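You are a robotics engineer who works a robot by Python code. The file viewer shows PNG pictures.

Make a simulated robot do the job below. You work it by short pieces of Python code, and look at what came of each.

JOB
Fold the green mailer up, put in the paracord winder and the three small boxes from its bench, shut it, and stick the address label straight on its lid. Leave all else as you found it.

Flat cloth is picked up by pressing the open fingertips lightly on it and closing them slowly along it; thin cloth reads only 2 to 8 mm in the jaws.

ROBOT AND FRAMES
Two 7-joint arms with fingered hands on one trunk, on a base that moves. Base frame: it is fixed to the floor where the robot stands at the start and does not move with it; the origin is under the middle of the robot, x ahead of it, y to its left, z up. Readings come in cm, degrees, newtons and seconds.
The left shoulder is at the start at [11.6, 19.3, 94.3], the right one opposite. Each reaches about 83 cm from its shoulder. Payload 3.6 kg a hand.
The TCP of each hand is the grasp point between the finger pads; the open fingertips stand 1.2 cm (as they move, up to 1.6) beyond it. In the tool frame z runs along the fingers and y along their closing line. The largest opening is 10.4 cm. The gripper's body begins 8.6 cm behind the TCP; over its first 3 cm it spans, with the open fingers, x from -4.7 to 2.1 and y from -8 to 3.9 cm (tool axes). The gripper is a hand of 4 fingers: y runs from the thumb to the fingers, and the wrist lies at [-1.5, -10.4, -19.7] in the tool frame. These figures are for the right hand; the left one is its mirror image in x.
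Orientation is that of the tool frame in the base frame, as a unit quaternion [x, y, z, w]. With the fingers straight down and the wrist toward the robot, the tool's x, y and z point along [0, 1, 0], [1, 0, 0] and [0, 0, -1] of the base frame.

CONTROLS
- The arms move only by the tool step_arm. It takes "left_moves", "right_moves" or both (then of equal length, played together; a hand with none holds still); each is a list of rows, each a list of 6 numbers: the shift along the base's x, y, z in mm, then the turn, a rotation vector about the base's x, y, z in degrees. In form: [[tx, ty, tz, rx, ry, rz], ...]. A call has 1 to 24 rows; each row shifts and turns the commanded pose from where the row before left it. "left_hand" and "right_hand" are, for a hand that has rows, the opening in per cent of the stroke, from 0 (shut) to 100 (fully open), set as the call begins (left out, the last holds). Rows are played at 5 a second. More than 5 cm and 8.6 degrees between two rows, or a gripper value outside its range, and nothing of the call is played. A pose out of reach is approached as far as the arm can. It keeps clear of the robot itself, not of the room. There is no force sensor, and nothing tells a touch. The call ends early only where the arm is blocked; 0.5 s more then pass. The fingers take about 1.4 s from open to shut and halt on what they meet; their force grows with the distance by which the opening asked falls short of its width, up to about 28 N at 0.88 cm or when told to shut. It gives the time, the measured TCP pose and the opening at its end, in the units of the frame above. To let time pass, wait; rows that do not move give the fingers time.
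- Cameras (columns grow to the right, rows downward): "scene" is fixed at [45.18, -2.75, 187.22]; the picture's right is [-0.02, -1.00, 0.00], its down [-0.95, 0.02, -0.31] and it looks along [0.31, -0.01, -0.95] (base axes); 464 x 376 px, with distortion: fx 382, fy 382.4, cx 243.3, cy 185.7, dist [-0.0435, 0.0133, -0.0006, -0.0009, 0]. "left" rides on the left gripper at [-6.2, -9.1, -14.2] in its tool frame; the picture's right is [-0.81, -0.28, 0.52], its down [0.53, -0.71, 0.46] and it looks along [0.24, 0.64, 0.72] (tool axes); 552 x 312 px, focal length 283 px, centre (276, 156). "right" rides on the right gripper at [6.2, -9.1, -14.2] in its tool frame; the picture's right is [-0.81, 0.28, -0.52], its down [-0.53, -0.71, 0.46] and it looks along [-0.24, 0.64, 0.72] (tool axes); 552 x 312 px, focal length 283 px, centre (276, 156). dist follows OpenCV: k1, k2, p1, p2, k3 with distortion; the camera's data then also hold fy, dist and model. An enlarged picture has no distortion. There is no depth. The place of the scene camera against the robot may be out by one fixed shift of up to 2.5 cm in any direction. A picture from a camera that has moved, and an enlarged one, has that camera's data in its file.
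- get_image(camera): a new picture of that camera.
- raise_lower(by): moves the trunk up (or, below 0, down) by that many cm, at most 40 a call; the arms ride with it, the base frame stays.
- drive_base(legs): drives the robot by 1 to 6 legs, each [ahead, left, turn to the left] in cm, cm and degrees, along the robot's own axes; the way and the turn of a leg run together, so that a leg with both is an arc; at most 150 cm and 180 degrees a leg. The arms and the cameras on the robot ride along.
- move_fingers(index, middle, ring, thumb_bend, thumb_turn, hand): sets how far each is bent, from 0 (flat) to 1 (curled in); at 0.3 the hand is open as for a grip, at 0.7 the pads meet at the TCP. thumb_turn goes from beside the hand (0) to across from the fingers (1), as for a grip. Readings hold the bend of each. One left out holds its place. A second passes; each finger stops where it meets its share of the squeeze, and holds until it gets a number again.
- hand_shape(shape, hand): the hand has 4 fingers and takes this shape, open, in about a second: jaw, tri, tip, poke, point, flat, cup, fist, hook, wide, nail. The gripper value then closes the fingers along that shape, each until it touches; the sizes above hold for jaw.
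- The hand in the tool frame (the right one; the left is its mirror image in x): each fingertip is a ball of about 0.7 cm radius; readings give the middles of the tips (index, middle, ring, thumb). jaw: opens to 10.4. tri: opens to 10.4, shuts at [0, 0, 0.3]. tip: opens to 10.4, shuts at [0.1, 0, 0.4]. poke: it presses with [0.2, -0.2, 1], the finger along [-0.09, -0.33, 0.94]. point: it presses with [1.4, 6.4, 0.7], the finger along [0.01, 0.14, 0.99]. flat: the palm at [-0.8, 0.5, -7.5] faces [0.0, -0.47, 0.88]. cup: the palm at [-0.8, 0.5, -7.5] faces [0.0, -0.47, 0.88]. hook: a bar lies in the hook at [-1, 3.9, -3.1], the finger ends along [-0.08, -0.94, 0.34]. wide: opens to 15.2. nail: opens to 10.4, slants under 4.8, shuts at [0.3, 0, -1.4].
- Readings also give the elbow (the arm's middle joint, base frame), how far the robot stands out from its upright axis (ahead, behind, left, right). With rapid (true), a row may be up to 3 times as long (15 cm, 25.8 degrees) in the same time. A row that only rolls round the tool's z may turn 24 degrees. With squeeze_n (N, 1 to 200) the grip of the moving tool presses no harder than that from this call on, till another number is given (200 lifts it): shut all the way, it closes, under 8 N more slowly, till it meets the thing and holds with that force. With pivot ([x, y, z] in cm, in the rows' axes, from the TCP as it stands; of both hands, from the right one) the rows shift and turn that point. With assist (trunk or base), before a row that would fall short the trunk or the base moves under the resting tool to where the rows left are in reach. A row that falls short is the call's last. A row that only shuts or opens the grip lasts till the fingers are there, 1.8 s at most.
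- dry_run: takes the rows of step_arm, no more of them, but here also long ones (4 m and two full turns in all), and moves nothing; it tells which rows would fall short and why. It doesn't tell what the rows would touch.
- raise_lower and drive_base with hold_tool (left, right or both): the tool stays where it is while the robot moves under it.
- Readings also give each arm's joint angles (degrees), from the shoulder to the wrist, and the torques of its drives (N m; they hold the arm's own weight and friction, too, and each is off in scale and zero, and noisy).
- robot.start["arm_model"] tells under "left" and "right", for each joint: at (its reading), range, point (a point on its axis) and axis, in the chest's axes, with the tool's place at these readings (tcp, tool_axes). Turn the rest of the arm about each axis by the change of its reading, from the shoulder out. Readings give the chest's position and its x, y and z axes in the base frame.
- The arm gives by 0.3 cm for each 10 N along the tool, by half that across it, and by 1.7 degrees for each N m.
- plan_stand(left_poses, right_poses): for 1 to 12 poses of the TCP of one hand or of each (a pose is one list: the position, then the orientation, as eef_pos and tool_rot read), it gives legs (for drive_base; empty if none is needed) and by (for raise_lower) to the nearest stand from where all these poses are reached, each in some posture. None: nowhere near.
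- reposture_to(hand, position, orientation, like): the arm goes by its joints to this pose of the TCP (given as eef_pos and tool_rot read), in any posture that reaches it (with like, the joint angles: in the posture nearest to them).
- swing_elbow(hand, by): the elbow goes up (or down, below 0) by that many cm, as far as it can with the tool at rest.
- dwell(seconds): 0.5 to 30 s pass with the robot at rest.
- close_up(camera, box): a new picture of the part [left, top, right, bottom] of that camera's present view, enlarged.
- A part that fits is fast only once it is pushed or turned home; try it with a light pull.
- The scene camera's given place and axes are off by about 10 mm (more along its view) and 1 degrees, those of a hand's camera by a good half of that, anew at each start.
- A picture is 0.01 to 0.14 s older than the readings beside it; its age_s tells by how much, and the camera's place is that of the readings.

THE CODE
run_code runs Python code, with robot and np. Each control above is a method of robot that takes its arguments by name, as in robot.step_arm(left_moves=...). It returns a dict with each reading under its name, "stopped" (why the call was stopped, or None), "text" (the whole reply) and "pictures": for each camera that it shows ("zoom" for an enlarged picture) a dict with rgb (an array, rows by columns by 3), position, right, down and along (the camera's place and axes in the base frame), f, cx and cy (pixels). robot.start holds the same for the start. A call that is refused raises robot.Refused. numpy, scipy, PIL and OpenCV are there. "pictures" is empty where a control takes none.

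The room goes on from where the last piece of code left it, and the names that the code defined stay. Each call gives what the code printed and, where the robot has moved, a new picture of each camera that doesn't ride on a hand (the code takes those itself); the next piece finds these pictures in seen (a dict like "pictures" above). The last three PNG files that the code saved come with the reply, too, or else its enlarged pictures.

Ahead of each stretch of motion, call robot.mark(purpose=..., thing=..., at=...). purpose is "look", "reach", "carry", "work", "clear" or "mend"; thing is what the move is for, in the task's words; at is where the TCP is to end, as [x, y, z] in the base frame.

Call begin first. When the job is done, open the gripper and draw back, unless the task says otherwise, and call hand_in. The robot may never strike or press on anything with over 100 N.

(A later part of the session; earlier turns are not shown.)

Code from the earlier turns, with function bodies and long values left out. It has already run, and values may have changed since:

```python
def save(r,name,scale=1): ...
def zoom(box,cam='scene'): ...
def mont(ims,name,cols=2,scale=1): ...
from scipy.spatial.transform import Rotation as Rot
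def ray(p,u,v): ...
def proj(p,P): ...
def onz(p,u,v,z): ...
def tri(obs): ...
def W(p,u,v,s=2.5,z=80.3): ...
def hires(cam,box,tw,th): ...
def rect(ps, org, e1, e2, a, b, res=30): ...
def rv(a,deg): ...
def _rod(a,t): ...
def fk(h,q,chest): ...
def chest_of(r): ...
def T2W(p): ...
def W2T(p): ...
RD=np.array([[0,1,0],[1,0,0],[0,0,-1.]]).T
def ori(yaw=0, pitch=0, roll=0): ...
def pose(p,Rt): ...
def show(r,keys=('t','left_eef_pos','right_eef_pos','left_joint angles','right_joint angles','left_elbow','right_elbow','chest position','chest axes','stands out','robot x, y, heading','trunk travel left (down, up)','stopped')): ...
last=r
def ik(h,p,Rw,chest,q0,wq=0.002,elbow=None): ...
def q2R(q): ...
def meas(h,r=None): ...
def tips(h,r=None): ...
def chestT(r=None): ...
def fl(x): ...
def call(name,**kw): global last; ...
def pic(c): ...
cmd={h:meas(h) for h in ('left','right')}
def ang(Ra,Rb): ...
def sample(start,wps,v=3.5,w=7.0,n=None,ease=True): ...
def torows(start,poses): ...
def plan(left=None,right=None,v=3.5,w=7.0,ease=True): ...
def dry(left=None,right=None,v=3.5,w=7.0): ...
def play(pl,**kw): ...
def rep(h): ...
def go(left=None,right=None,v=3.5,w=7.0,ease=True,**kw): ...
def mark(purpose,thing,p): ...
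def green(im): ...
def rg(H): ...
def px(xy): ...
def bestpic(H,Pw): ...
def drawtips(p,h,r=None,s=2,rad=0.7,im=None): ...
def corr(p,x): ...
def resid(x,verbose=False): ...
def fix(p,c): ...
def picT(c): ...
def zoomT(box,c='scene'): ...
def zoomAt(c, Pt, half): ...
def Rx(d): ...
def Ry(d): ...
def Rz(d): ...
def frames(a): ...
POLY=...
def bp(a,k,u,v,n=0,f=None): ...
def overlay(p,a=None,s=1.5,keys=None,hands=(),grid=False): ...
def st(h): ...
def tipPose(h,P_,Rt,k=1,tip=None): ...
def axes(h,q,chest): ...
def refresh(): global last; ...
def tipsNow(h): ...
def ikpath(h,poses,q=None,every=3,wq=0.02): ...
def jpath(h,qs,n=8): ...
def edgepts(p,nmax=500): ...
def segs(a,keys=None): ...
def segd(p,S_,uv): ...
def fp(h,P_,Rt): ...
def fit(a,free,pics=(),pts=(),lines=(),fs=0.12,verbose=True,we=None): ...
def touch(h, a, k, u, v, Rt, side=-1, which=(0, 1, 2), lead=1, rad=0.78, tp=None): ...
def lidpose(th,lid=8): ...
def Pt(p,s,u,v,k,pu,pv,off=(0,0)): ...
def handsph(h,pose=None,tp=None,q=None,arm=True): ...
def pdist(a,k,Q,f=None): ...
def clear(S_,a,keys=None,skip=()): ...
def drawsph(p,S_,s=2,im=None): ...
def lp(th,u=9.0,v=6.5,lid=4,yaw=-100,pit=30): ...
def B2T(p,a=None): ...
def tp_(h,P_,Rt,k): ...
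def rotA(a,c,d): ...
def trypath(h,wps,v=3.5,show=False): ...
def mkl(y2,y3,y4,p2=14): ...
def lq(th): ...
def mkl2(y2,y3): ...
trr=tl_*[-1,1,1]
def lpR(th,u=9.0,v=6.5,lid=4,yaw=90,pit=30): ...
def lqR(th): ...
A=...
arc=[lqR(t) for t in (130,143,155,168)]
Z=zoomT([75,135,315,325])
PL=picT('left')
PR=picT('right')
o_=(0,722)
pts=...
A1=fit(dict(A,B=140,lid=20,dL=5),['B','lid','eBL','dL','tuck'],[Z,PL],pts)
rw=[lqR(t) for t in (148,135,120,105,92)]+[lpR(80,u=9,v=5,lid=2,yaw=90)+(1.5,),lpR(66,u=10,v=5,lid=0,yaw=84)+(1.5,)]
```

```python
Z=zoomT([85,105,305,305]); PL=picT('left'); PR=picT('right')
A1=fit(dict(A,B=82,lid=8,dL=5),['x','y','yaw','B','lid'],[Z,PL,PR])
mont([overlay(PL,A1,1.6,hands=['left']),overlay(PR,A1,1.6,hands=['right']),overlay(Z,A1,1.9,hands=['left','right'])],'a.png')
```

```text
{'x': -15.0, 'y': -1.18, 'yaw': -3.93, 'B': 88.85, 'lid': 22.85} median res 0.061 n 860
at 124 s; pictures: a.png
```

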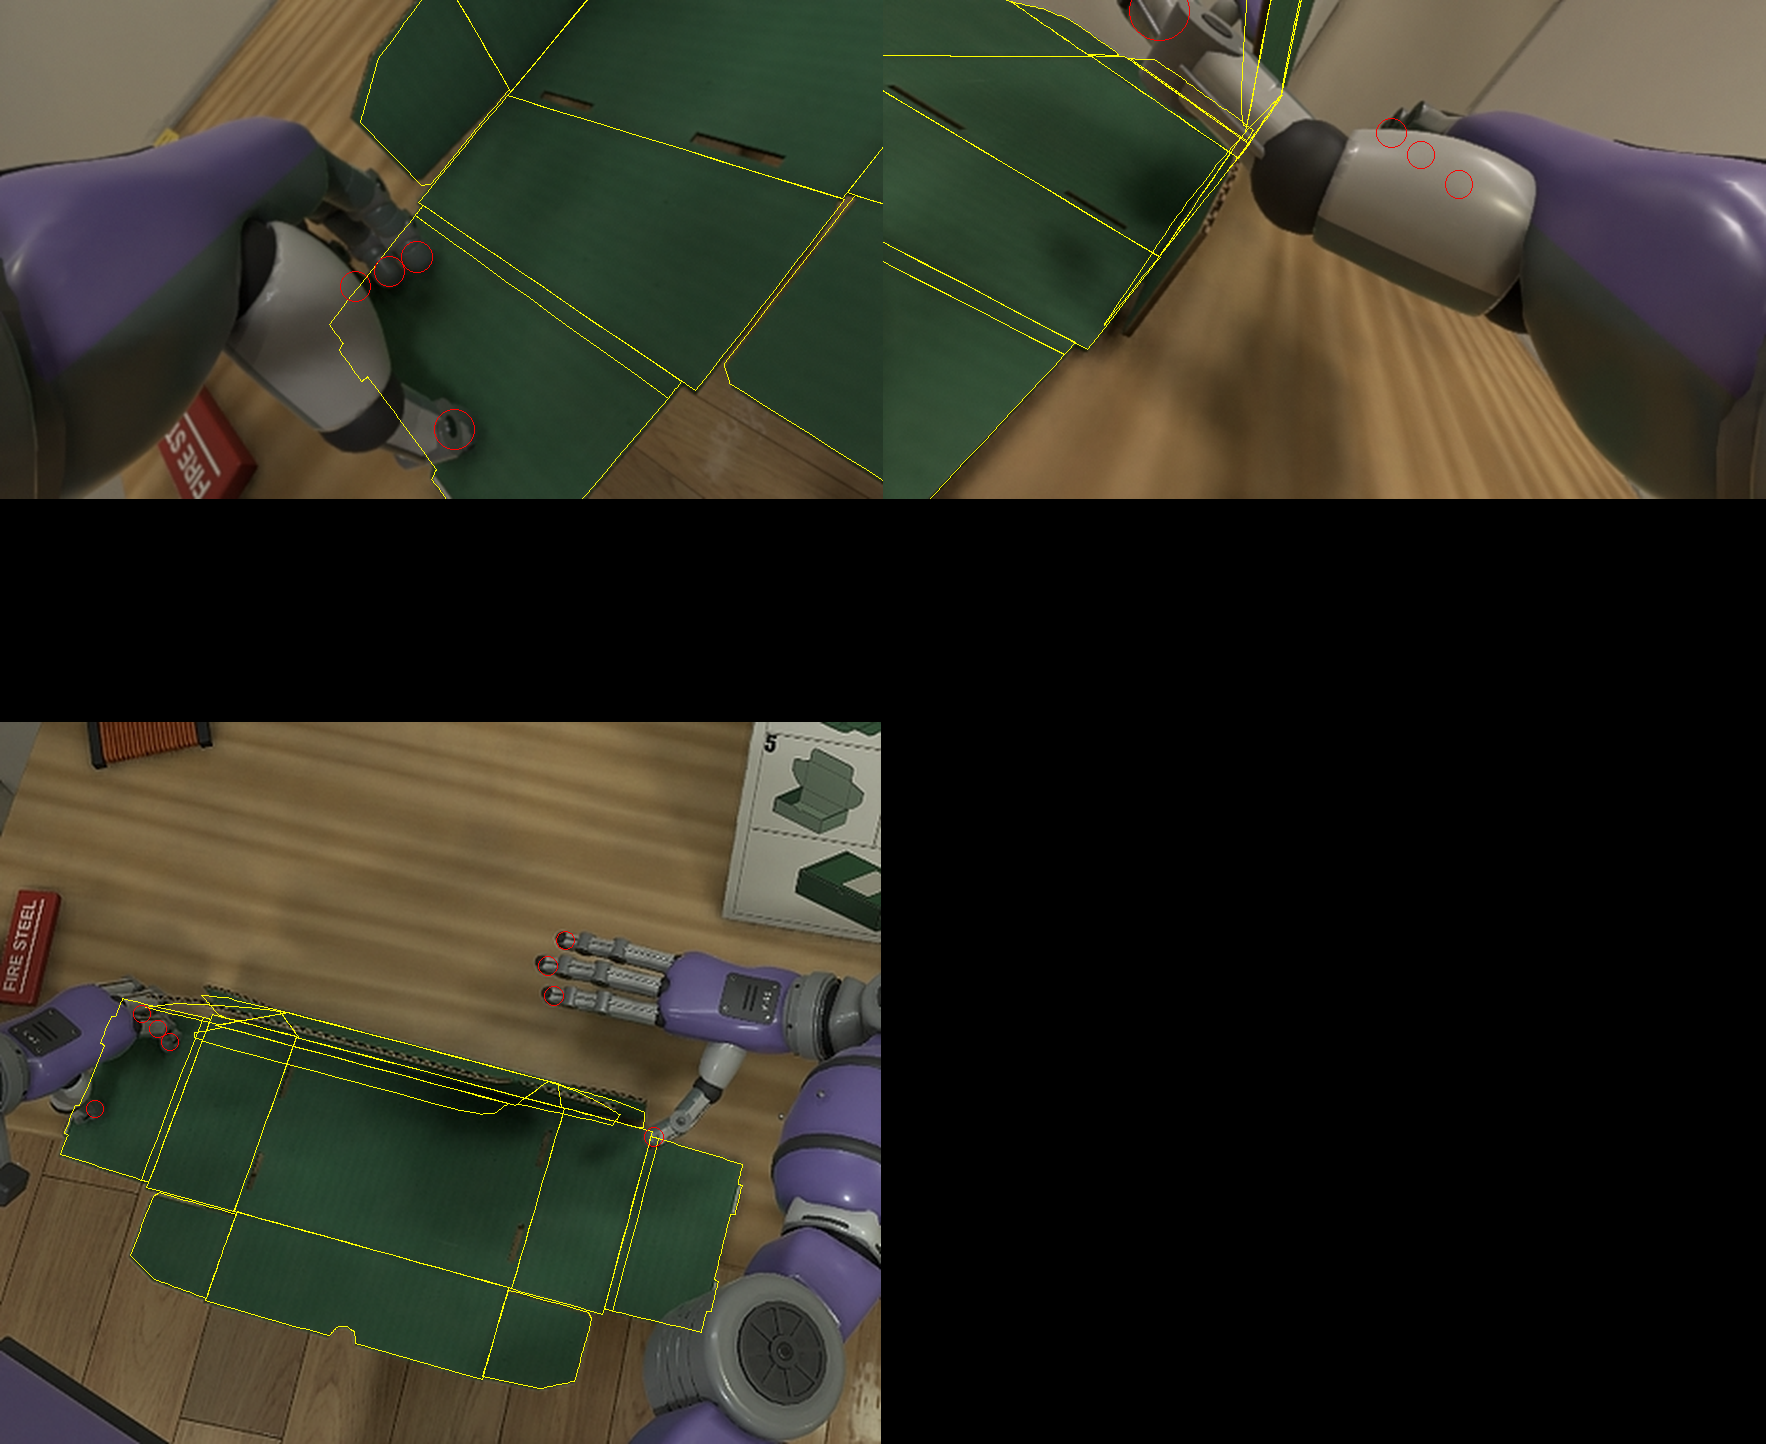

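```python
print(last['text'][:600]); cmd['right']=meas('right')
Z1=zoomAt('scene',B2T([5,-12,12],A1),9); Z2=zoomAt('scene',B2T([5,12,12],A1),9); Z3=zoomT([170,0,330,90],'right')
A2=dict(A1,lid=13,tuck=0,eBL=-8,eBR=-8)
mont([overlay(Z1,A2,1.7),overlay(Z2,A2,1.7),overlay(Z3,A2,1.4)],'a.png')
```

```text
t: 124.3
left_eef_pos: [75.77, 36.17, 81.44]
left_tool_rot: [0.909, 0.417, 0.001, 0.004]
left_width: 6.24
left_shape: jaw
left_bend: [0.47, 0.46, 0.45, 0.46, 1.0]
left_fingertips: [[-0.54, 3.79, 0.36], [1.01, 3.93, 0.35], [2.78, 4.02, 0.0], [0.07, -4.04, 0.25]]
left_joint angles: [58.7, 59.6, -44.3, 111.9, 53.1, -54.3, 15.2]
left_joint torques: [4.29, 9.35, 4.63, 1.28, -0.06, -0.37, -0.04]
left_elbow: [49.34, 65.89, 102.01]
right_eef_pos: [77.45, -5.81, 84.26]
right_tool_rot: [0.135, 0.956, 0.256, 0.038]
right_width: 11.56
right_shape: fingers
right_bend: [0.0, 0.0, 0.0, 0.39, 0.1]
right_finge
at 124 s; pictures: a.png
```

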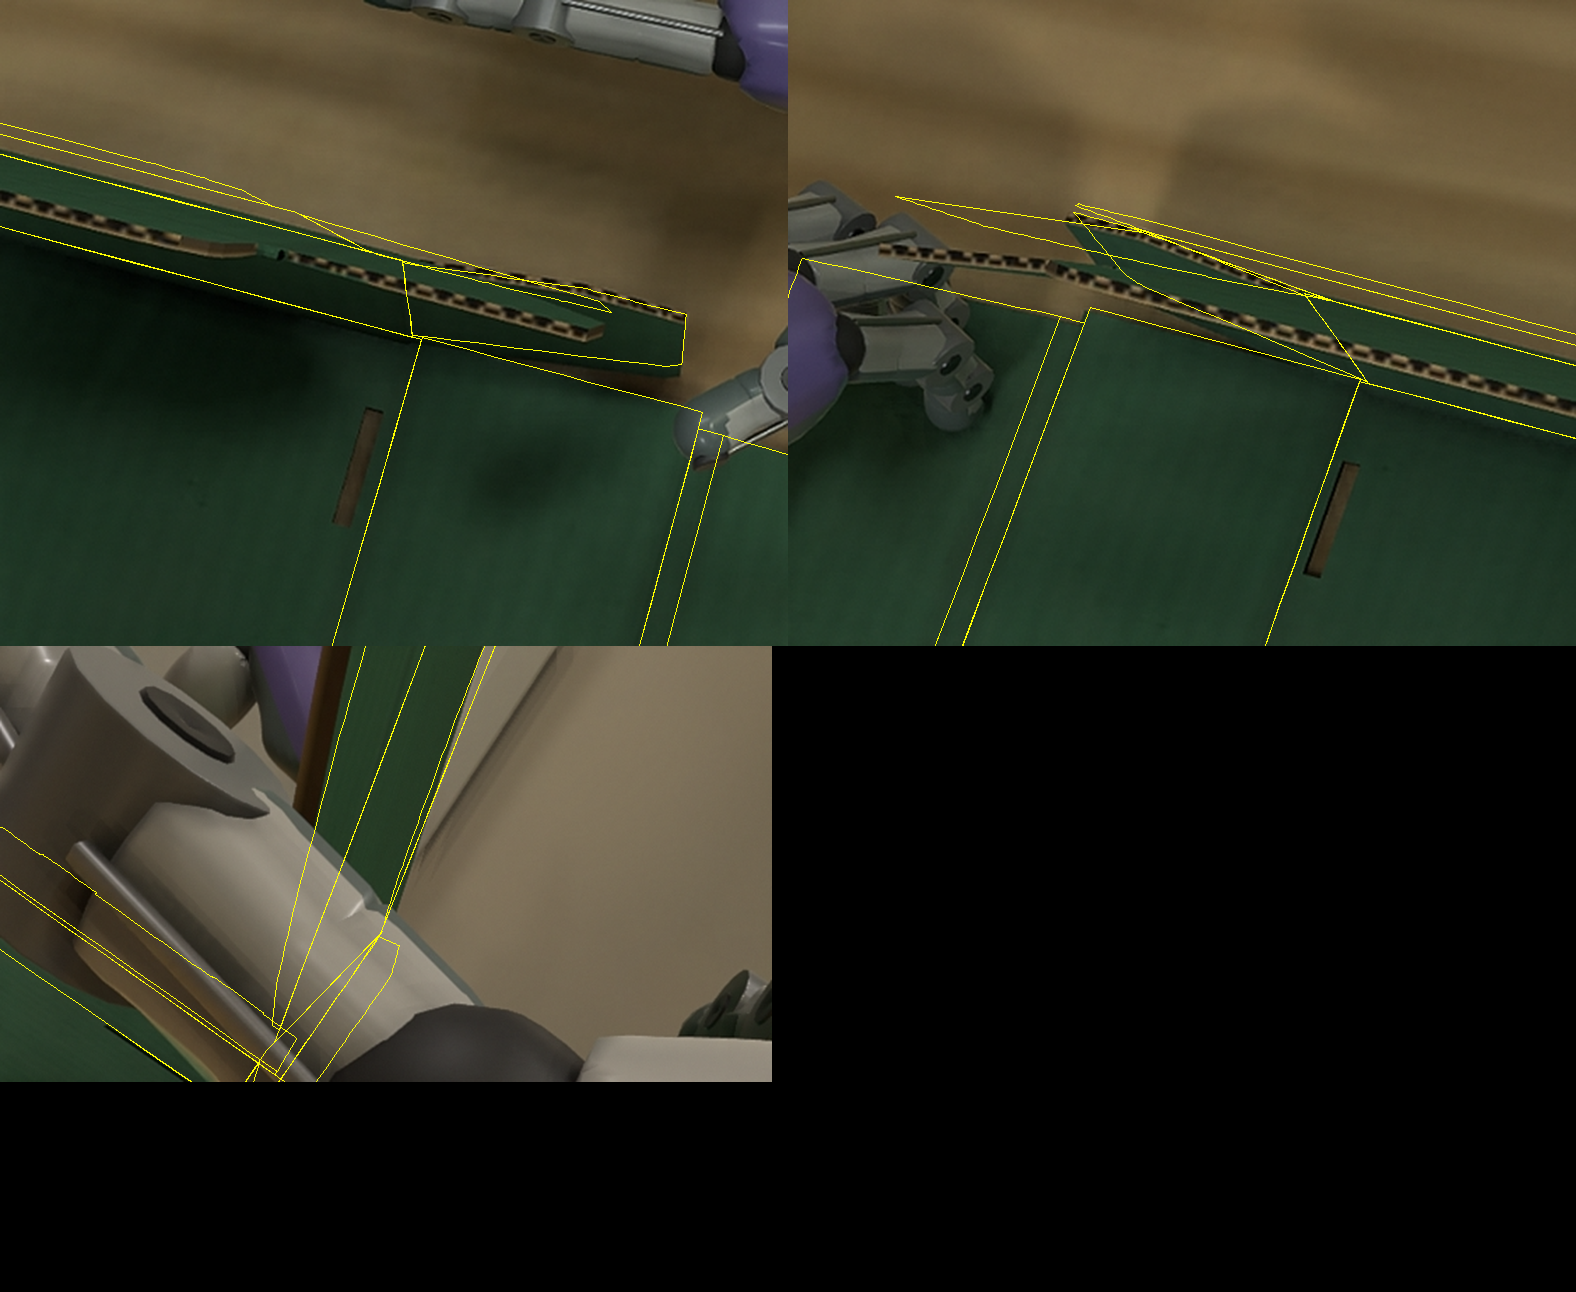

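```python
A=dict(A1,lid=18,tuck=0,eBL=-8,eBR=-8,dL=3)
JAW45=np.array([[-0.6,3.0,0.42],[1.1,3.0,0.42],[2.75,3.1,0.05],[0,-3.1,0.35]])
LH=ori(A['yaw']-80); ph=B2T([2.0,4.0,0])
lw=[(cmd['left'][0]+[0,0,3],None),(B2T([-1,14,4.5]),ori(-62)),(B2T([0,5,4]),LH),(ph+[0,0,2.2],LH),(ph+[0,0,0.6],LH,0.6)]
print([clear(handsph('left',p_,JAW45,arm=False),A,['lid','dL','B','eBL','tuck'])[0] for p_ in sample(cmd['left'],lw)])
def fw(th,yaw,pit,r=5.3,u=2): return touch('right',dict(A,F=th),'F',u,r,ori(A['yaw']+yaw,pit),rad=0.8,tp=trr)
for yw in (45,60):
    rw=[lpR(75,u=20.5,v=5,lid=10,yaw=76,pit=26),fp('right',B2T([-6,-22,9]),ori(66,18)),fp('right',B2T([-18.5,-8,5]),ori(yw,28)),fp('right',B2T([-18.5,-1,-2]),ori(yw-4,42)),fw(-8,yw,42)]
    arc=[fw(t,yw,np.interp(t,[0,45,90,140],[42,38,28,15])) for t in (0,15,30,50,70,90,110,125,140)]
    trypath('right',rw+arc); r=dry(right=rw+arc)
    print([clear(handsph('right',p_,trr,arm=False),A)[0][0] for p_ in sample(cmd['right'],rw)])
    print([(t,clear(handsph('right',w_,trr,arm=False),dict(A,F=t),skip=('f0','f1','f2'))[0]) for w_,t in zip(arc,(0,15,30,50,70,90,110,125,140))])
    SL=handsph('left',lw[-1][:2],JAW45,arm=False)
    print([min((round(float(np.linalg.norm(a[0]-b[0])-a[1]-b[1]),1),a[2],b[2]) for a in handsph('right',w_,trr,arm=False) for b in SL) for w_ in arc[-4:]])
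```

```text
[(3.9, 'eBL', 'f1'), (3.4, 'eBL', 'f1'), (2.7, 'dL', 'palm'), (1.8, 'dL', 'palm'), (0.7, 'dL', 'palm'), (1.0, 'dL', 'palm'), (1.2, 'dL', 'palm'), (1.1, 'lid', 'palm'), (0.9, 'dL', 'palm'), (-0.3, 'dL', 'wrist'), (-1.9, 'dL', 'wrist'), (-1.9, 'dL', 'wrist'), (-1.7, 'dL', 'wrist'), (-1.7, 'dL', 'wrist')]
right n 28 maxerr 15.8 at 19 maxstep [54. 61. 26. 32. 69. 73. 63.] min [  57.   32. -147.   28.   95.  -85. -127.] max [122. 112. -56. 144. 164.  70. -59.] end [ 108.   47. -132.  138.  164.   55.  -84.]
dry 28 rows: every row is in reach
right fingertips at the last pose, as now bent (base frame): [[62.9, 18.8, 84.8], [64.9, 17.3, 84.5], [65.2, 14.9, 84.7], [50.3, 21.5, 86.7]]
[4.3, 4.8, 4.6, 5.5, 4.6, 4.3, 4.6, 6.5, 8.7, 8.4, 7.9, 7.3, 6.7, 6.1, 5.5, 5.1, 4.9, 3.4, 2.3, 2.3, 1.9, 1.0, 0.8]
[(0, (3.2, 'F', 'palm')), (15, (3.6, 'F', 'palm')), (30, (4.2, 'F', 'palm')), (50, (5.0, 'F', 'palm')), (70, (5.8, 'F', 'palm')), (90, (6.4, 'F', 'palm')), (110, (6.8, 'F', 'palm')), (125, (6.8, 'F', 'palm')), (140, (6.6, 'F', 'palm'))]
[(8.4, 'f2', 'f0'), (6.4, 'f2', 'f0'), (4.9, 'f2', 'f0'), (3.6, 'f2', 'f0')]
right n 27 maxerr 15.5 at 19 maxstep [38. 49. 26. 33. 76. 61. 78.] min [  57.   32. -147.   28.   88.  -85. -129.] max [124. 102. -56. 142. 164.  57. -44.] end [ 124.   48. -145.  132.  154.   31.  -77.]
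dry 27 rows: every row is in reach
right fingertips at the last pose, as now bent (base frame): [[62.4, 18.2, 85.0], [64.7, 17.4, 84.7], [65.6, 15.1, 84.9], [49.5, 17.6, 86.9]]
[4.3, 4.8, 4.6, 5.6, 4.5, 4.3, 4.8, 6.8, 8.8, 8.3, 7.7, 7.0, 6.4, 5.7, 5.1, 4.8, 3.1, 1.8, 1.8, 1.7, 0.9, 0.5]
[(0, (0.9, 'F', 'palm')), (15, (1.4, 'F', 'palm')), (30, (2.1, 'F', 'palm')), (50, (3.1, 'F', 'palm')), (70, (3.8, 'F', 'palm')), (90, (4.4, 'F', 'palm')), (110, (4.9, 'F', 'palm')), (125, (5.2, 'F', 'palm')), (140, (5.4, 'F', 'palm'))]
[(8.4, 'f2', 'f0'), (6.3, 'f2', 'f0'), (4.7, 'f2', 'f0'), (3.2, 'f2', 'f0')]
at 124 s; pictures: scene
```

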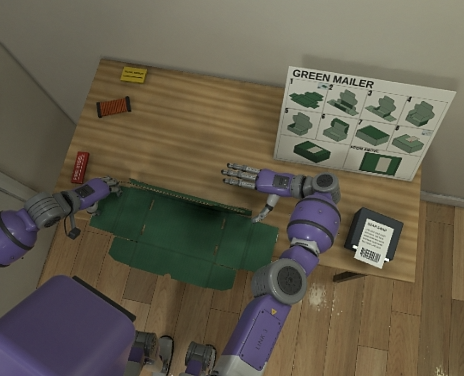

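```python
import inspect
print(POLY)
print('lw',[(np.round(w[0],1)) for w in lw]); print('rw',[(np.round(w[0],1)) for w in rw])
ps=[picT(c) for c in ('scene','left','right')]
z=zoomAt('scene',[-5,-1,0],32)
mont([overlay(z,A,1.5,hands=['left','right']),overlay(ps[0],None,1.5),overlay(ps[1],A,1.5),overlay(ps[2],A,1.5)],'a.png')
```

```text
{'base': [(-11.52, -7.47), (11.52, -7.47), (11.52, 7.47), (-11.52, 7.47)], 'F': [(-11.28, 0), (11.28, 0), (11.28, 7.2), (1.1, 7.2), (0.7, 6.4), (0, 6.15), (-0.7, 6.4), (-1.1, 7.2), (-11.28, 7.2)], 'B': [(-11.28, 0), (11.28, 0), (11.28, 7.2), (-11.28, 7.2)], 'lid': [(-10.5, 0), (10.5, 0), (10.5, 14.5), (-10.5, 14.5)], 'tuck': [(-10, 0), (10, 0), (10, 4.6), (9.4, 6.05), (8, 6.65), (-8, 6.65), (-9.4, 6.05), (-10, 4.6)], 'eFL': [(0.2, 0), (0.2, 6.5), (0.6, 6.9), (5.45, 6.9), (6.7, 4.45), (7.0, 0)], 'eBL': [(0.2, 0), (0.2, 6.5), (0.6, 6.9), (5.45, 6.9), (6.7, 4.45), (7.0, 0)], 'dL': [(0.2, 0), (0.45, 1.2), (1.2, 2.5), (2.3, 3.6), (4.2, 5.05), (6.4, 6.35), (11.55, 6.35), (13.8, 0)], 'oL': [(-7.52, 0), (7.52, 0), (7.52, 7.4), (-7.52, 7.4)], 'sL': [(-7.08, 0), (7.08, 0), (7.08, 0.66), (-7.08, 0.66)], 'iL': [(-7.08, 0), (7.08, 0), (6.82, 7.05), (5.2, 7.05), (5.1, 7.3999999999999995), (2.75, 7.3999999999999995), (2.65, 7.05), (-2.65, 7.05), (-2.75, 7.3999999999999995), (-5.1, 7.3999999999999995), (-5.2, 7.05), (-6.82, 7.05)], 'eFR': [(0.2, 0), (0.2, 6.5), (0.6, 6.9), (5.45, 6.9), (6.7, 4.45), (7.0, 0)], 'eBR': [(0.2, 0), (0.2, 6.5), (0.6, 6.9), (5.45, 6.9), (6.7, 4.45), (7.0, 0)], 'dR': [(0.2, 0), (0.45, 1.2), (1.2, 2.5), (2.3, 3.6), (4.2, 5.05), (6.4, 6.35), (11.55, 6.35), (13.8, 0)], 'oR': [(-7.52, 0), (7.52, 0), (7.52, 7.4), (-7.52, 7.4)], 'sR': [(-7.08, 0), (7.08, 0), (7.08, 0.66), (-7.08, 0.66)], 'iR': [(-7.08, 0), (7.08, 0), (6.82, 7.05), (5.2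, 7.05), (5.1, 7.3999999999999995), (2.75, 7.3999999999999995), (2.65, 7.05), (-2.65, 7.05), (-2.75, 7.3999999999999995), (-5.1, 7.3999999999999995), (-5.2, 7.05), (-6.82, 7.05)]}
lw [array([-12.5,  22.1,   3.6]), array([-15. ,  12.9,   4.5]), array([-14.7,   3.8,   4. ]), array([-12.7,   2.7,   2.2]), array([-12.7,   2.7,   0.6])]
rw [array([ -7.1, -30.4,   5.3]), array([-27.4, -30.9,   4. ]), array([-39.2, -14.6,  -1.6]), array([-38.1,  -5.7, -10.4]), array([-32. ,  -3.2, -10.1])]
at 124 s; pictures: a.png
```

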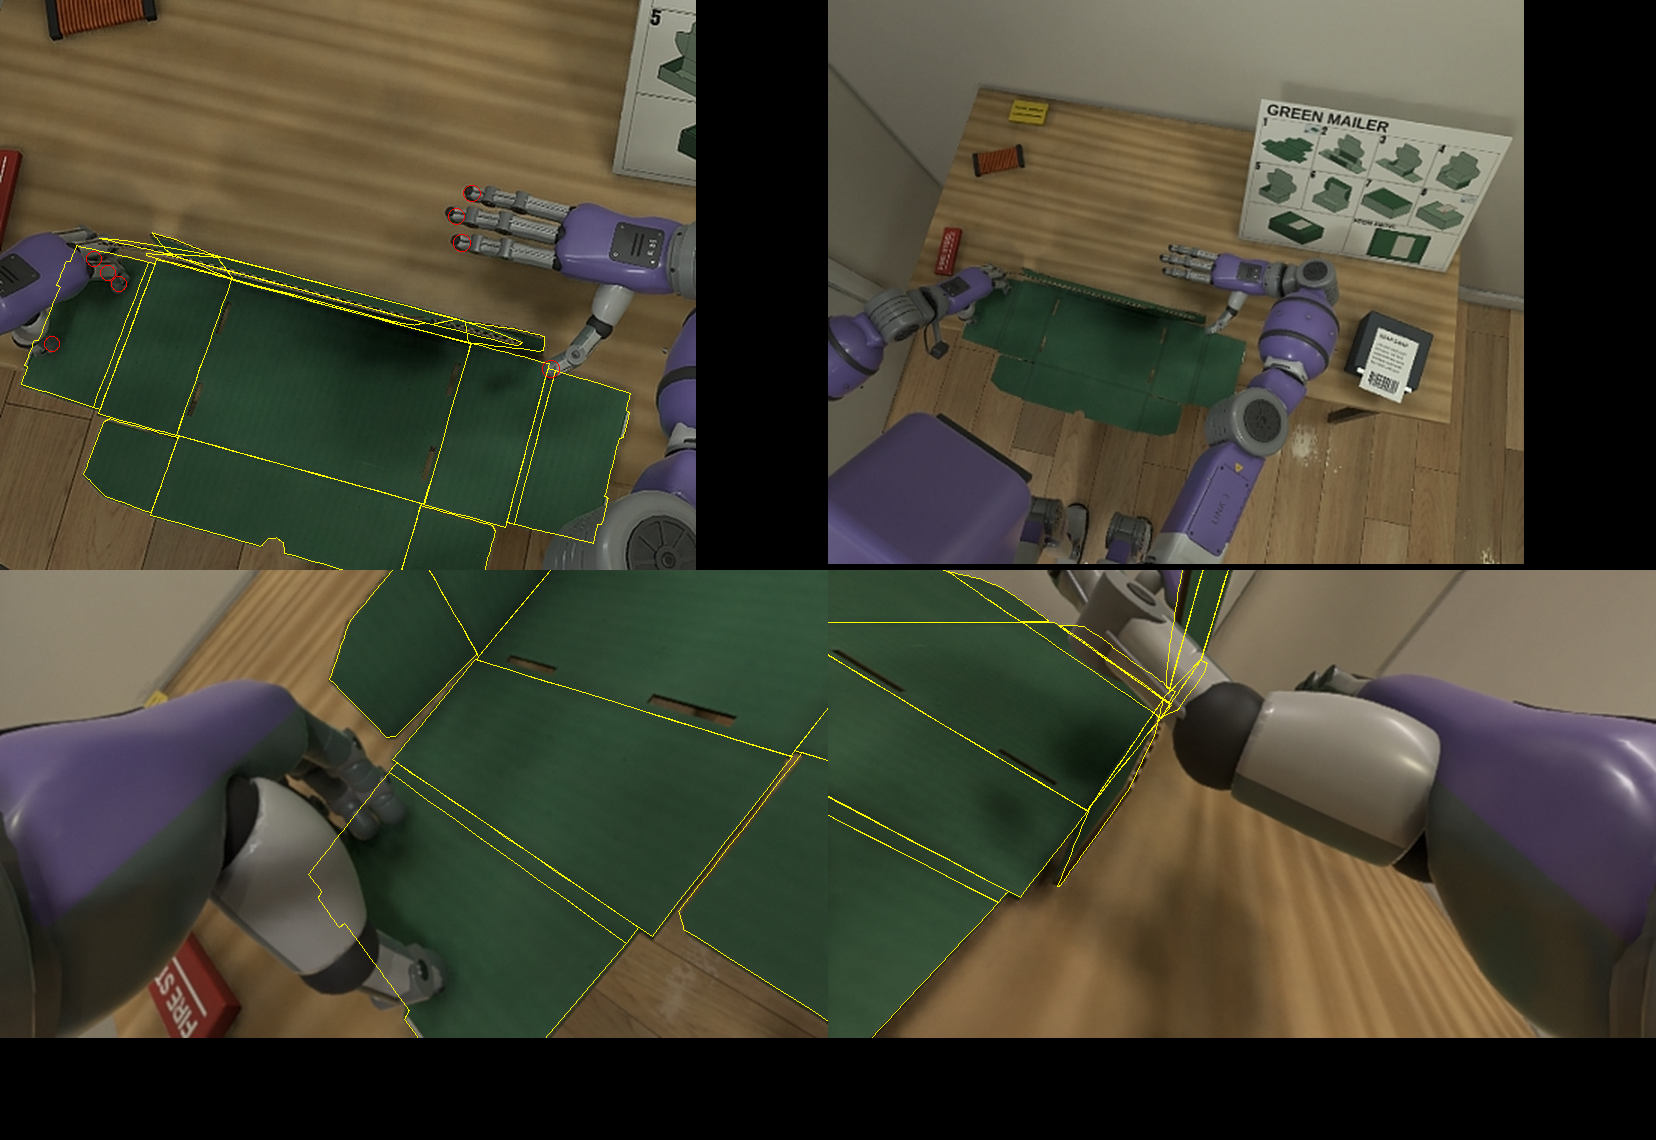

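```python
def eul(R_):
    z=R_[:,2]; M=R_@RD.T
    e=Rot.from_matrix(M).as_euler('ZYZ',degrees=True)
    return e.round(0)
print(A['yaw'])
for w in lw: print('L',w[0].round(1),(w[1][:,2]).round(2),w[1][:,1].round(2),w[2:] )
for w in rw: print('R',w[0].round(1),(w[1][:,2]).round(2),w[1][:,1].round(2),w[2:])
for p,R_ in sample(cmd['left'],lw,3.0):
    print(p.round(1),clear(handsph('left',(p,R_),JAW45*np.array([1,1,1]),arm=False),A,keys=['lid','dL','tuck','B','eBL'])[:3])
print(JAW45, last['left_fingertips'], trr)
Q=trypath('right',rw); print(Q.round())
print(len(arc)); 
for w in arc: print(w[0].round(1), w[1][:,2].round(2))
```

```text
-3.926838358548659
Traceback (most recent call last):
  File "code86", line 6, in <module>
    for w in lw: print('L',w[0].round(1),(w[1][:,2]).round(2),w[1][:,1].round(2),w[2:] )
                                          ~~~~^^^^^
TypeError: 'NoneType' object is not subscriptable
at 124 s; pictures: none, as the robot has not moved
```

```python
def pw(ws,t=''):
    for w in ws: print(t,np.round(w[0],1),None if w[1] is None else ((w[1][:,2]).round(2),w[1][:,1].round(2)),w[2:])
pw(lw,'L');pw(rw,'R')
for p,R_ in sample(cmd['left'],lw,3.0):
    print(p.round(1),clear(handsph('left',(p,R_),JAW45,arm=False),A,keys=['lid','dL','tuck','B','eBL'])[:3])
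print(JAW45, last['left_fingertips'], trr)
Q=trypath('right',rw); print(Q.round())
pw(arc,'arc')
```

```text
L [-12.5  22.1   3.6] None ()
L [-15.   12.9   4.5] (array([ 0.,  0., -1.]), array([ 0.47, -0.88,  0.  ])) ()
L [-14.7   3.8   4. ] (array([ 0.,  0., -1.]), array([ 0.11, -0.99,  0.  ])) ()
L [-12.7   2.7   2.2] (array([ 0.,  0., -1.]), array([ 0.11, -0.99,  0.  ])) ()
L [-12.7   2.7   0.6] (array([ 0.,  0., -1.]), array([ 0.11, -0.99,  0.  ])) (0.6,)
R [ -7.1 -30.4   5.3] (array([ 0.13,  0.42, -0.9 ]), array([0.28, 0.86, 0.44])) ()
R [-27.4 -30.9   4. ] (array([ 0.13,  0.28, -0.95]), array([0.39, 0.87, 0.31])) ()
R [-39.2 -14.6  -1.6] (array([ 0.23,  0.41, -0.88]), array([0.44, 0.76, 0.47])) ()
R [-38.1  -5.7 -10.4] (array([ 0.37,  0.55, -0.74]), array([0.42, 0.62, 0.67])) ()
R [-32.   -3.2 -10.1] (array([ 0.37,  0.56, -0.74]), array([0.41, 0.62, 0.67])) ()
[-12.5  22.1   2. ] [(3.9, 'eBL', 'f1'), (4.9, 'dL', 'palm'), (9.3, 'B', 'f0')]
[-12.7  21.2   3.6] [(3.5, 'eBL', 'f1'), (3.8, 'dL', 'palm'), (8.4, 'B', 'f0')]
[-13.2  19.4   3.8] [(2.8, 'dL', 'palm'), (2.9, 'eBL', 'f1'), (6.8, 'B', 'f1')]
[-13.8  17.5   4. ] [(1.9, 'dL', 'palm'), (2.8, 'eBL', 'f2'), (4.8, 'B', 'f1')]
[-14.3  15.7   4.2] [(0.8, 'dL', 'palm'), (2.7, 'eBL', 'f2'), (3.6, 'B', 'f1')]
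[-14.8  13.8   4.4] [(1.0, 'dL', 'palm'), (2.7, 'lid', 'f2'), (2.9, 'eBL', 'f2')]
[-15.   11.6   4.4] [(1.2, 'dL', 'palm'), (1.9, 'lid', 'palm'), (3.0, 'B', 'f2')]
[-14.9   8.8   4.3] [(1.1, 'lid', 'palm'), (1.2, 'dL', 'palm'), (2.9, 'B', 'f2')]
[-14.7   6.    4.1] [(0.9, 'dL', 'palm'), (0.9, 'lid', 'palm'), (2.1, 'tuck', 'palm')]
[-14.2   3.5   3.6] [(-0.4, 'dL', 'wrist'), (0.0, 'lid', 'palm'), (0.6, 'tuck', 'wrist')]
[-12.7   2.7   2.1] [(-1.9, 'dL', 'wrist'), (-1.0, 'lid', 'wrist'), (-0.1, 'tuck', 'wrist')]
[-12.7   2.7   1.5] [(-1.9, 'dL', 'wrist'), (-0.9, 'lid', 'wrist'), (0.2, 'tuck', 'wrist')]
[-12.7   2.7   0.9] [(-1.7, 'dL', 'wrist'), (-0.7, 'lid', 'wrist'), (0.5, 'tuck', 'wrist')]
[-12.7   2.7   0.6] [(-1.7, 'dL', 'wrist'), (-0.7, 'lid', 'wrist'), (0.6, 'tuck', 'wrist')]
[[-0.6   3.    0.42]
 [ 1.1   3.    0.42]
 [ 2.75  3.1   0.05]
 [ 0.   -3.1   0.35]] [[-0.54, 3.79, 0.36], [1.01, 3.93, 0.35], [2.78, 4.02, 0.0], [0.07, -4.04, 0.25]] [[ 1.16  9.65 -2.47]
 [-1.14 10.61 -1.92]
 [-3.31  9.79 -2.39]
 [ 9.57  0.66 -6.87]]
right n 22 maxerr 15.5 at 19 maxstep [38. 48. 26. 33. 75. 59. 77.] min [  57.   32. -147.   28.   89.  -85. -129.] max [122. 102. -56. 142. 164.  57. -43.] end [  80.   44. -135.  107.   89.   55.  -43.]
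[[  91.   32.  -63.   28.  136.  -85. -104.]
 [  87.   42.  -61.   43.  136.  -79.  -99.]
 [  84.   49.  -59.   51.  137.  -75.  -96.]
 [  81.   55.  -58.   57.  138.  -72.  -94.]
 [  75.   63.  -57.   68.  140.  -66.  -92.]
 [  70.   70.  -56.   79.  142.  -60.  -92.]
 [  64.   77.  -57.   89.  145.  -54.  -93.]
 [  60.   84.  -58.   97.  149.  -48.  -96.]
 [  57.   91.  -61.  104.  155.  -43. -101.]
 [  57.   97.  -67.  111.  160.  -38. -108.]
 [  62.   97.  -76.  117.  164.  -32. -114.]
 [  80.   97.  -97.  122.  164.  -26. -117.]
 [ 102.   98. -123.  127.  164.  -21. -120.]
 [ 122.  100. -147.  130.  164.  -17. -125.]
 [ 119.  101. -147.  135.  164.  -12. -127.]
 [ 116.  102. -147.  140.  164.   -9. -129.]
 [ 116.  100. -147.  140.  164.   -8. -128.]
 [ 116.   98. -147.  141.  164.   -7. -127.]
 [ 117.   97. -147.  141.  164.   -6. -126.]
 [ 118.   93. -147.  142.  164.   -2. -122.]
 [  80.   45. -137.  108.   89.   57.  -45.]
 [  80.   44. -135.  107.   89.   55.  -43.]]
arc [-32.2  -3.1  -9.3] (array([ 0.37,  0.56, -0.74]), array([0.41, 0.62, 0.67])) ()
arc [-32.4  -3.3  -7.9] (array([ 0.36,  0.54, -0.76]), array([0.42, 0.63, 0.65])) ()
arc [-32.4  -3.5  -6.7] (array([ 0.35,  0.53, -0.77]), array([0.43, 0.64, 0.63])) ()
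arc [-32.1  -3.8  -5. ] (array([ 0.34,  0.5 , -0.8 ]), array([0.45, 0.66, 0.6 ])) ()
arc [-31.5  -4.4  -3. ] (array([ 0.3 ,  0.45, -0.84]), array([0.47, 0.7 , 0.54])) ()
arc [-30.2  -4.9  -1.3] (array([ 0.26,  0.39, -0.88]), array([0.49, 0.73, 0.47])) ()
arc [-28.4  -5.5  -0.1] (array([ 0.22,  0.32, -0.92]), array([0.51, 0.76, 0.39])) ()
arc [-27.   -6.    0.2] (array([ 0.18,  0.27, -0.95]), array([0.53, 0.79, 0.32])) ()
arc [-25.6  -6.3   0. ] (array([ 0.14,  0.21, -0.97]), array([0.54, 0.8 , 0.26])) ()
at 124 s; pictures: none, as the robot has not moved
```

```python
mark('reach','green mailer: hold its base, go to the front wall',lw[-1][0])
r=go(left=lw,right=rw[:2],v=3.2,left_hand=45)
st('left')
ps=[picT(c) for c in ('left','right')]
z=zoomAt('scene',[-10,-1,0],32)
mont([overlay(z,A,1.5,hands=['left','right']),overlay(picT('scene'),None,1.5),overlay(ps[0],A,1.5),overlay(ps[1],A,1.5)],'a.png')
```

```text
left t 128.2 at [-12.65   2.56   1.19] err [ 0.07 -0.11  0.59] rot err [ 0.1 -0.3  0. ] w 4.78 q [77.6, 31.0, -57.9, 92.2, 77.5, -67.6, -38.0]
right t 128.2 at [-27.15 -30.81   3.84] err [ 0.21  0.08 -0.14] rot err [0.4 0.  0.3] w 11.56 q [56.0, 96.4, -65.5, 110.4, 160.4, -38.3, -108.2]
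left bend [0.52, 0.52, 0.52, 0.52, 1.0] tips [[-0.6, 3.02, 0.4], [1.05, 3.09, 0.38], [2.75, 3.11, -0.01], [0.08, -3.19, 0.28]] tq [7.97, 2.38, 4.32, 1.45, -0.7, 0.04, -0.16] 
 tipsT [[-12.93, -0.5, 0.79], [-11.28, -0.4, 0.82], [-9.59, -0.24, 1.22], [-12.91, 5.74, 0.91]]
at 128 s; pictures: scene, a.png
```

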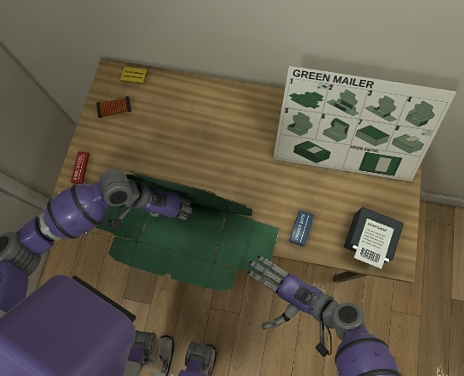

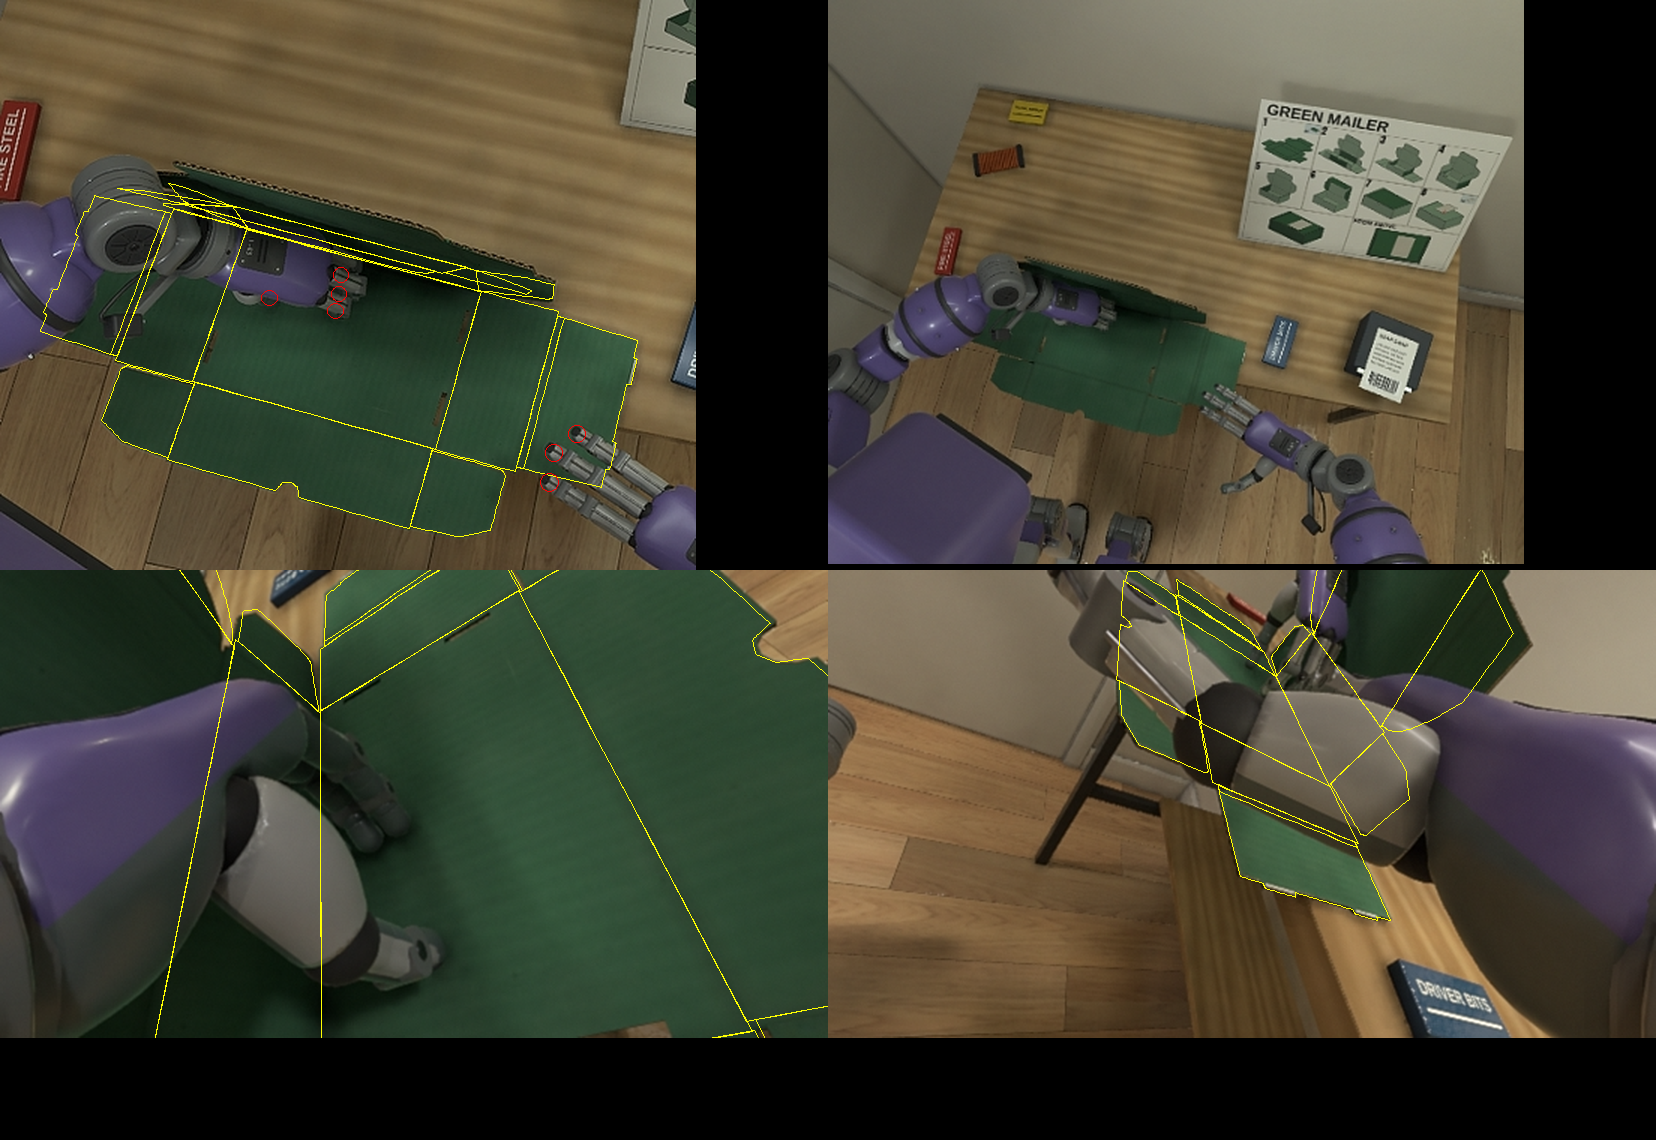

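```python
A['B']=82
print([ (j['range']) for j in robot.start['arm_model']['right']['joints']] if 'joints' in robot.start['arm_model']['right'] else robot.start['arm_model']['right'])
q0=np.array(last['right_joint angles']); cT=chestT()
for seed in ([80,44,-135,107,89,55,-43],[60,90,-70,120,160,-10,-120],[60,90,-70,120,-20,30,60],[60,70,-90,120,100,30,-60]):
  for nm,w in (('pre',rw[3]),('under',rw[4]),('F60',arc[3]),('end',arc[-1])):
    q,e,a=ik('right',w[0],w[1],cT,np.array(seed,float),wq=0.02); print(nm,q.round(),round(e,1),round(a,1),fk('right',q,cT)[2][3].round())
  print()
dry(right=rw[2:]+arc)
```

```text
{'at': [168.66, 63.23, -64.23, 106.4, -81.68, 115.16, -134.91], 'range': [[-66.0, 170.0], [-23.0, 147.0], [-147.0, 147.0], [2.0, 144.0], [-164.0, 164.0], [-115.0, 115.0], [-172.0, 172.0]], 'point': [[2.0, -12.46, 0.0], [2.0, -19.26, 0.0], [2.83, -27.62, 4.13], [3.98, -45.93, 16.33], [1.41, -42.19, 24.86], [-4.12, -29.63, 38.83], [1.26, -29.63, 37.68]], 'axis': [[0.0, -1.0, 0.0], [0.9805, 0.0, -0.1966], [0.0885, -0.8928, 0.4416], [-0.9593, -0.1958, -0.2035], [-0.2823, 0.6413, 0.7135], [-0.1479, 0.7058, -0.6928], [0.9779, -0.0002, -0.2089]], 'slides': [False, False, False, False, False, False, False], 'tcp': [16.69, -28.13, 30.78], 'tool_axes': [[0.0001, 1.0, -0.0004], [0.7553, 0.0002, 0.6553], [0.6553, -0.0003, -0.7553]]}
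pre [  74.   49. -137.  109.   83.   59.  -47.] 0.0 0.0 [-41. -42.  19.]
under [  79.   45. -134.  107.   89.   54.  -43.] 0.0 0.0 [-38. -40.  19.]
F60 [  88.   52. -135.  122.  100.   46.  -55.] 0.0 0.1 [-38. -43.  24.]
end [ 125.   47. -147.  132.  152.   32.  -74.] 0.1 0.4 [-32. -41.  36.]

pre [  -3.   44.  -34.  109.  164.  -22. -154.] 0.1 0.3 [-65. -40.  15.]
under [  11.   42.  -41.  107.  161.  -16. -145.] 0.1 0.3 [-60. -39.  12.]
F60 [  15.   53.  -46.  123.  150.   -0. -127.] 0.1 0.3 [-58. -43.  15.]
end [ 114.   55. -134.  132.  164.   28.  -93.] 0.2 0.8 [-36. -44.  32.]

pre [ -2.  45. -35. 109. -12.  22.  22.] 0.1 0.3 [-65. -40.  15.]
under [ 12.  43. -41. 107. -17.  16.  32.] 0.1 0.2 [-60. -39.  12.]
F60 [ 15.  53. -45. 122. -28.   1.  51.] 0.1 0.3 [-58. -43.  15.]
end [ 81.  63. -95. 132.  17. -29.  43.] 0.1 0.3 [-42. -46.  25.]

pre [  52.   57. -107.  110.   69.   43.  -42.] 0.1 0.2 [-48. -44.  18.]
under [  57.   53. -104.  107.   75.   37.  -40.] 0.1 0.2 [-46. -43.  17.]
F60 [ 56.  61. -96. 123.  94.  25. -60.] 0.0 0.0 [-47. -45.  20.]
end [ 118.   52. -138.  132.  160.   29.  -87.] 0.1 0.4 [-35. -43.  34.]

dry 18 rows: right hand would fall short: row 5, 6, 7, 8, 9, 10, 11, 12 (row 5: joint 3, 5 at its end (1 is at the shoulder); short by 2.0 cm and 1.0 degrees; another posture of the arm reaches the last pose; with assist the robot looks for a place from which the rows are in reach)
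right fingertips at the last pose, as now bent (base frame): [[62.4, 18.2, 85.0], [64.7, 17.4, 84.8], [65.7, 15.1, 85.0], [49.6, 17.6, 87.0]]
at 128 s; pictures: scene
```

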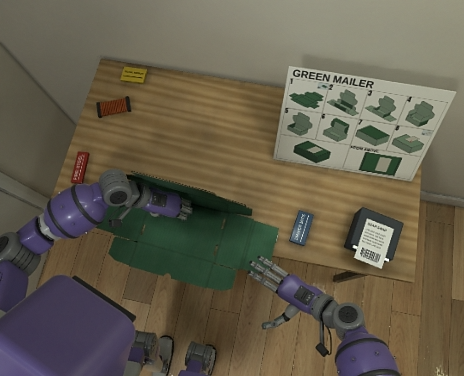

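```python
def dryq(h,wps,shift=(0,0,0),v=3.5,w=7.0,n=24):
    wps=[(np.array(x[0])+shift,)+tuple(x[1:]) for x in wps]
    ps=sample(cmd[h],wps,v,w)
    if len(ps)>n: ps=[ps[i] for i in np.unique(np.linspace(0,len(ps)-1,n).round().astype(int))]
    t=robot.dry_run(**{h+'_moves':torows(cmd[h],ps)})['text'].split('\n')[0]
    return t
def fpath(yaw,pit,pend=14,u=2):
    p0,R0=fw(-12,yaw,pit,u=u); 
    d=R0@np.array([0,0.79,0.61]); d[2]=0; d/=np.linalg.norm(d)
    pre=p0-np.array([5.5,2.5,0.3])
    mid=(np.array([pre[0]-1,-15,-1.5]),ori(A['yaw']+(yaw+70)/2,(pit+18)/2))
    ar=[fw(th,yaw,np.interp(th,[0,60,140],[pit,pit-4,pend]),u=u) for th in (0,20,40,60,80,100,120,140)]
    return [mid,(pre,R0),(p0,R0)],ar
for yaw in (45,60,75,90,105):
  for pit in (25,34,42):
    a_,b_=fpath(yaw,pit)
    print(yaw,pit,dryq('right',a_+b_)[:150])
```

```text
45 25 right hand would fall short: row 6, 7, 8, 9, 10, 11, 12, 14 (row 6: joint 3, 5 at its end (1 is at the shoulder); short by 3.5 cm and 2.0 degrees; ano
45 34 right hand would fall short: row 5, 6, 7, 8, 9, 10, 11, 12 (row 5: joint 3, 5 at its end (1 is at the shoulder); short by 2.1 cm and 2.0 degrees; anot
45 42 right hand would fall short: row 5, 6, 7, 8, 9, 10, 11, 12, 13 (row 5: joint 3, 5 at its end (1 is at the shoulder); short by 3.1 cm and 3.0 degrees; 
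60 25 right hand would fall short: row 6, 7, 8, 9, 10, 11, 13 (row 6: joint 3, 5 at its end (1 is at the shoulder); short by 2.3 cm and 1.0 degrees; another
60 34 right hand would fall short: row 5, 6, 7, 8, 9, 10, 11, 12 (row 5: joint 3, 5 at its end (1 is at the shoulder); short by 1.4 cm and 1.0 degrees; anot
60 42 right hand would fall short: row 5, 6, 7, 8, 9, 10, 11, 12 (row 5: joint 3, 5 at its end (1 is at the shoulder); short by 3.4 cm and 2.0 degrees; anot
75 25 right hand would fall short: row 6, 7, 8, 9 (row 6: joint 5 at its end (1 is at the shoulder); short by 3.2 cm and 1.0 degrees; another posture of the
75 34 right hand would fall short: row 5, 6, 7, 8, 9, 10, 11 (row 5: joint 3, 5 at its end (1 is at the shoulder); short by 1.2 cm and 1.0 degrees; another 
75 42 right hand would fall short: row 5, 6, 7, 8, 9, 10, 11, 12 (row 5: joint 3, 5 at its end (1 is at the shoulder); short by 3.3 cm and 2.0 degrees; anot
90 25 every row is in reach
90 34 every row is in reach
90 42 right hand would fall short: row 4, 5, 6, 7, 8, 9, 10, 11 (row 4: joint 3, 5 at its end (1 is at the shoulder); short by 1.2 cm and 1.0 degrees; anoth
105 25 every row is in reach
105 34 every row is in reach
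105 42 every row is in reach
at 128 s; pictures: scene
```

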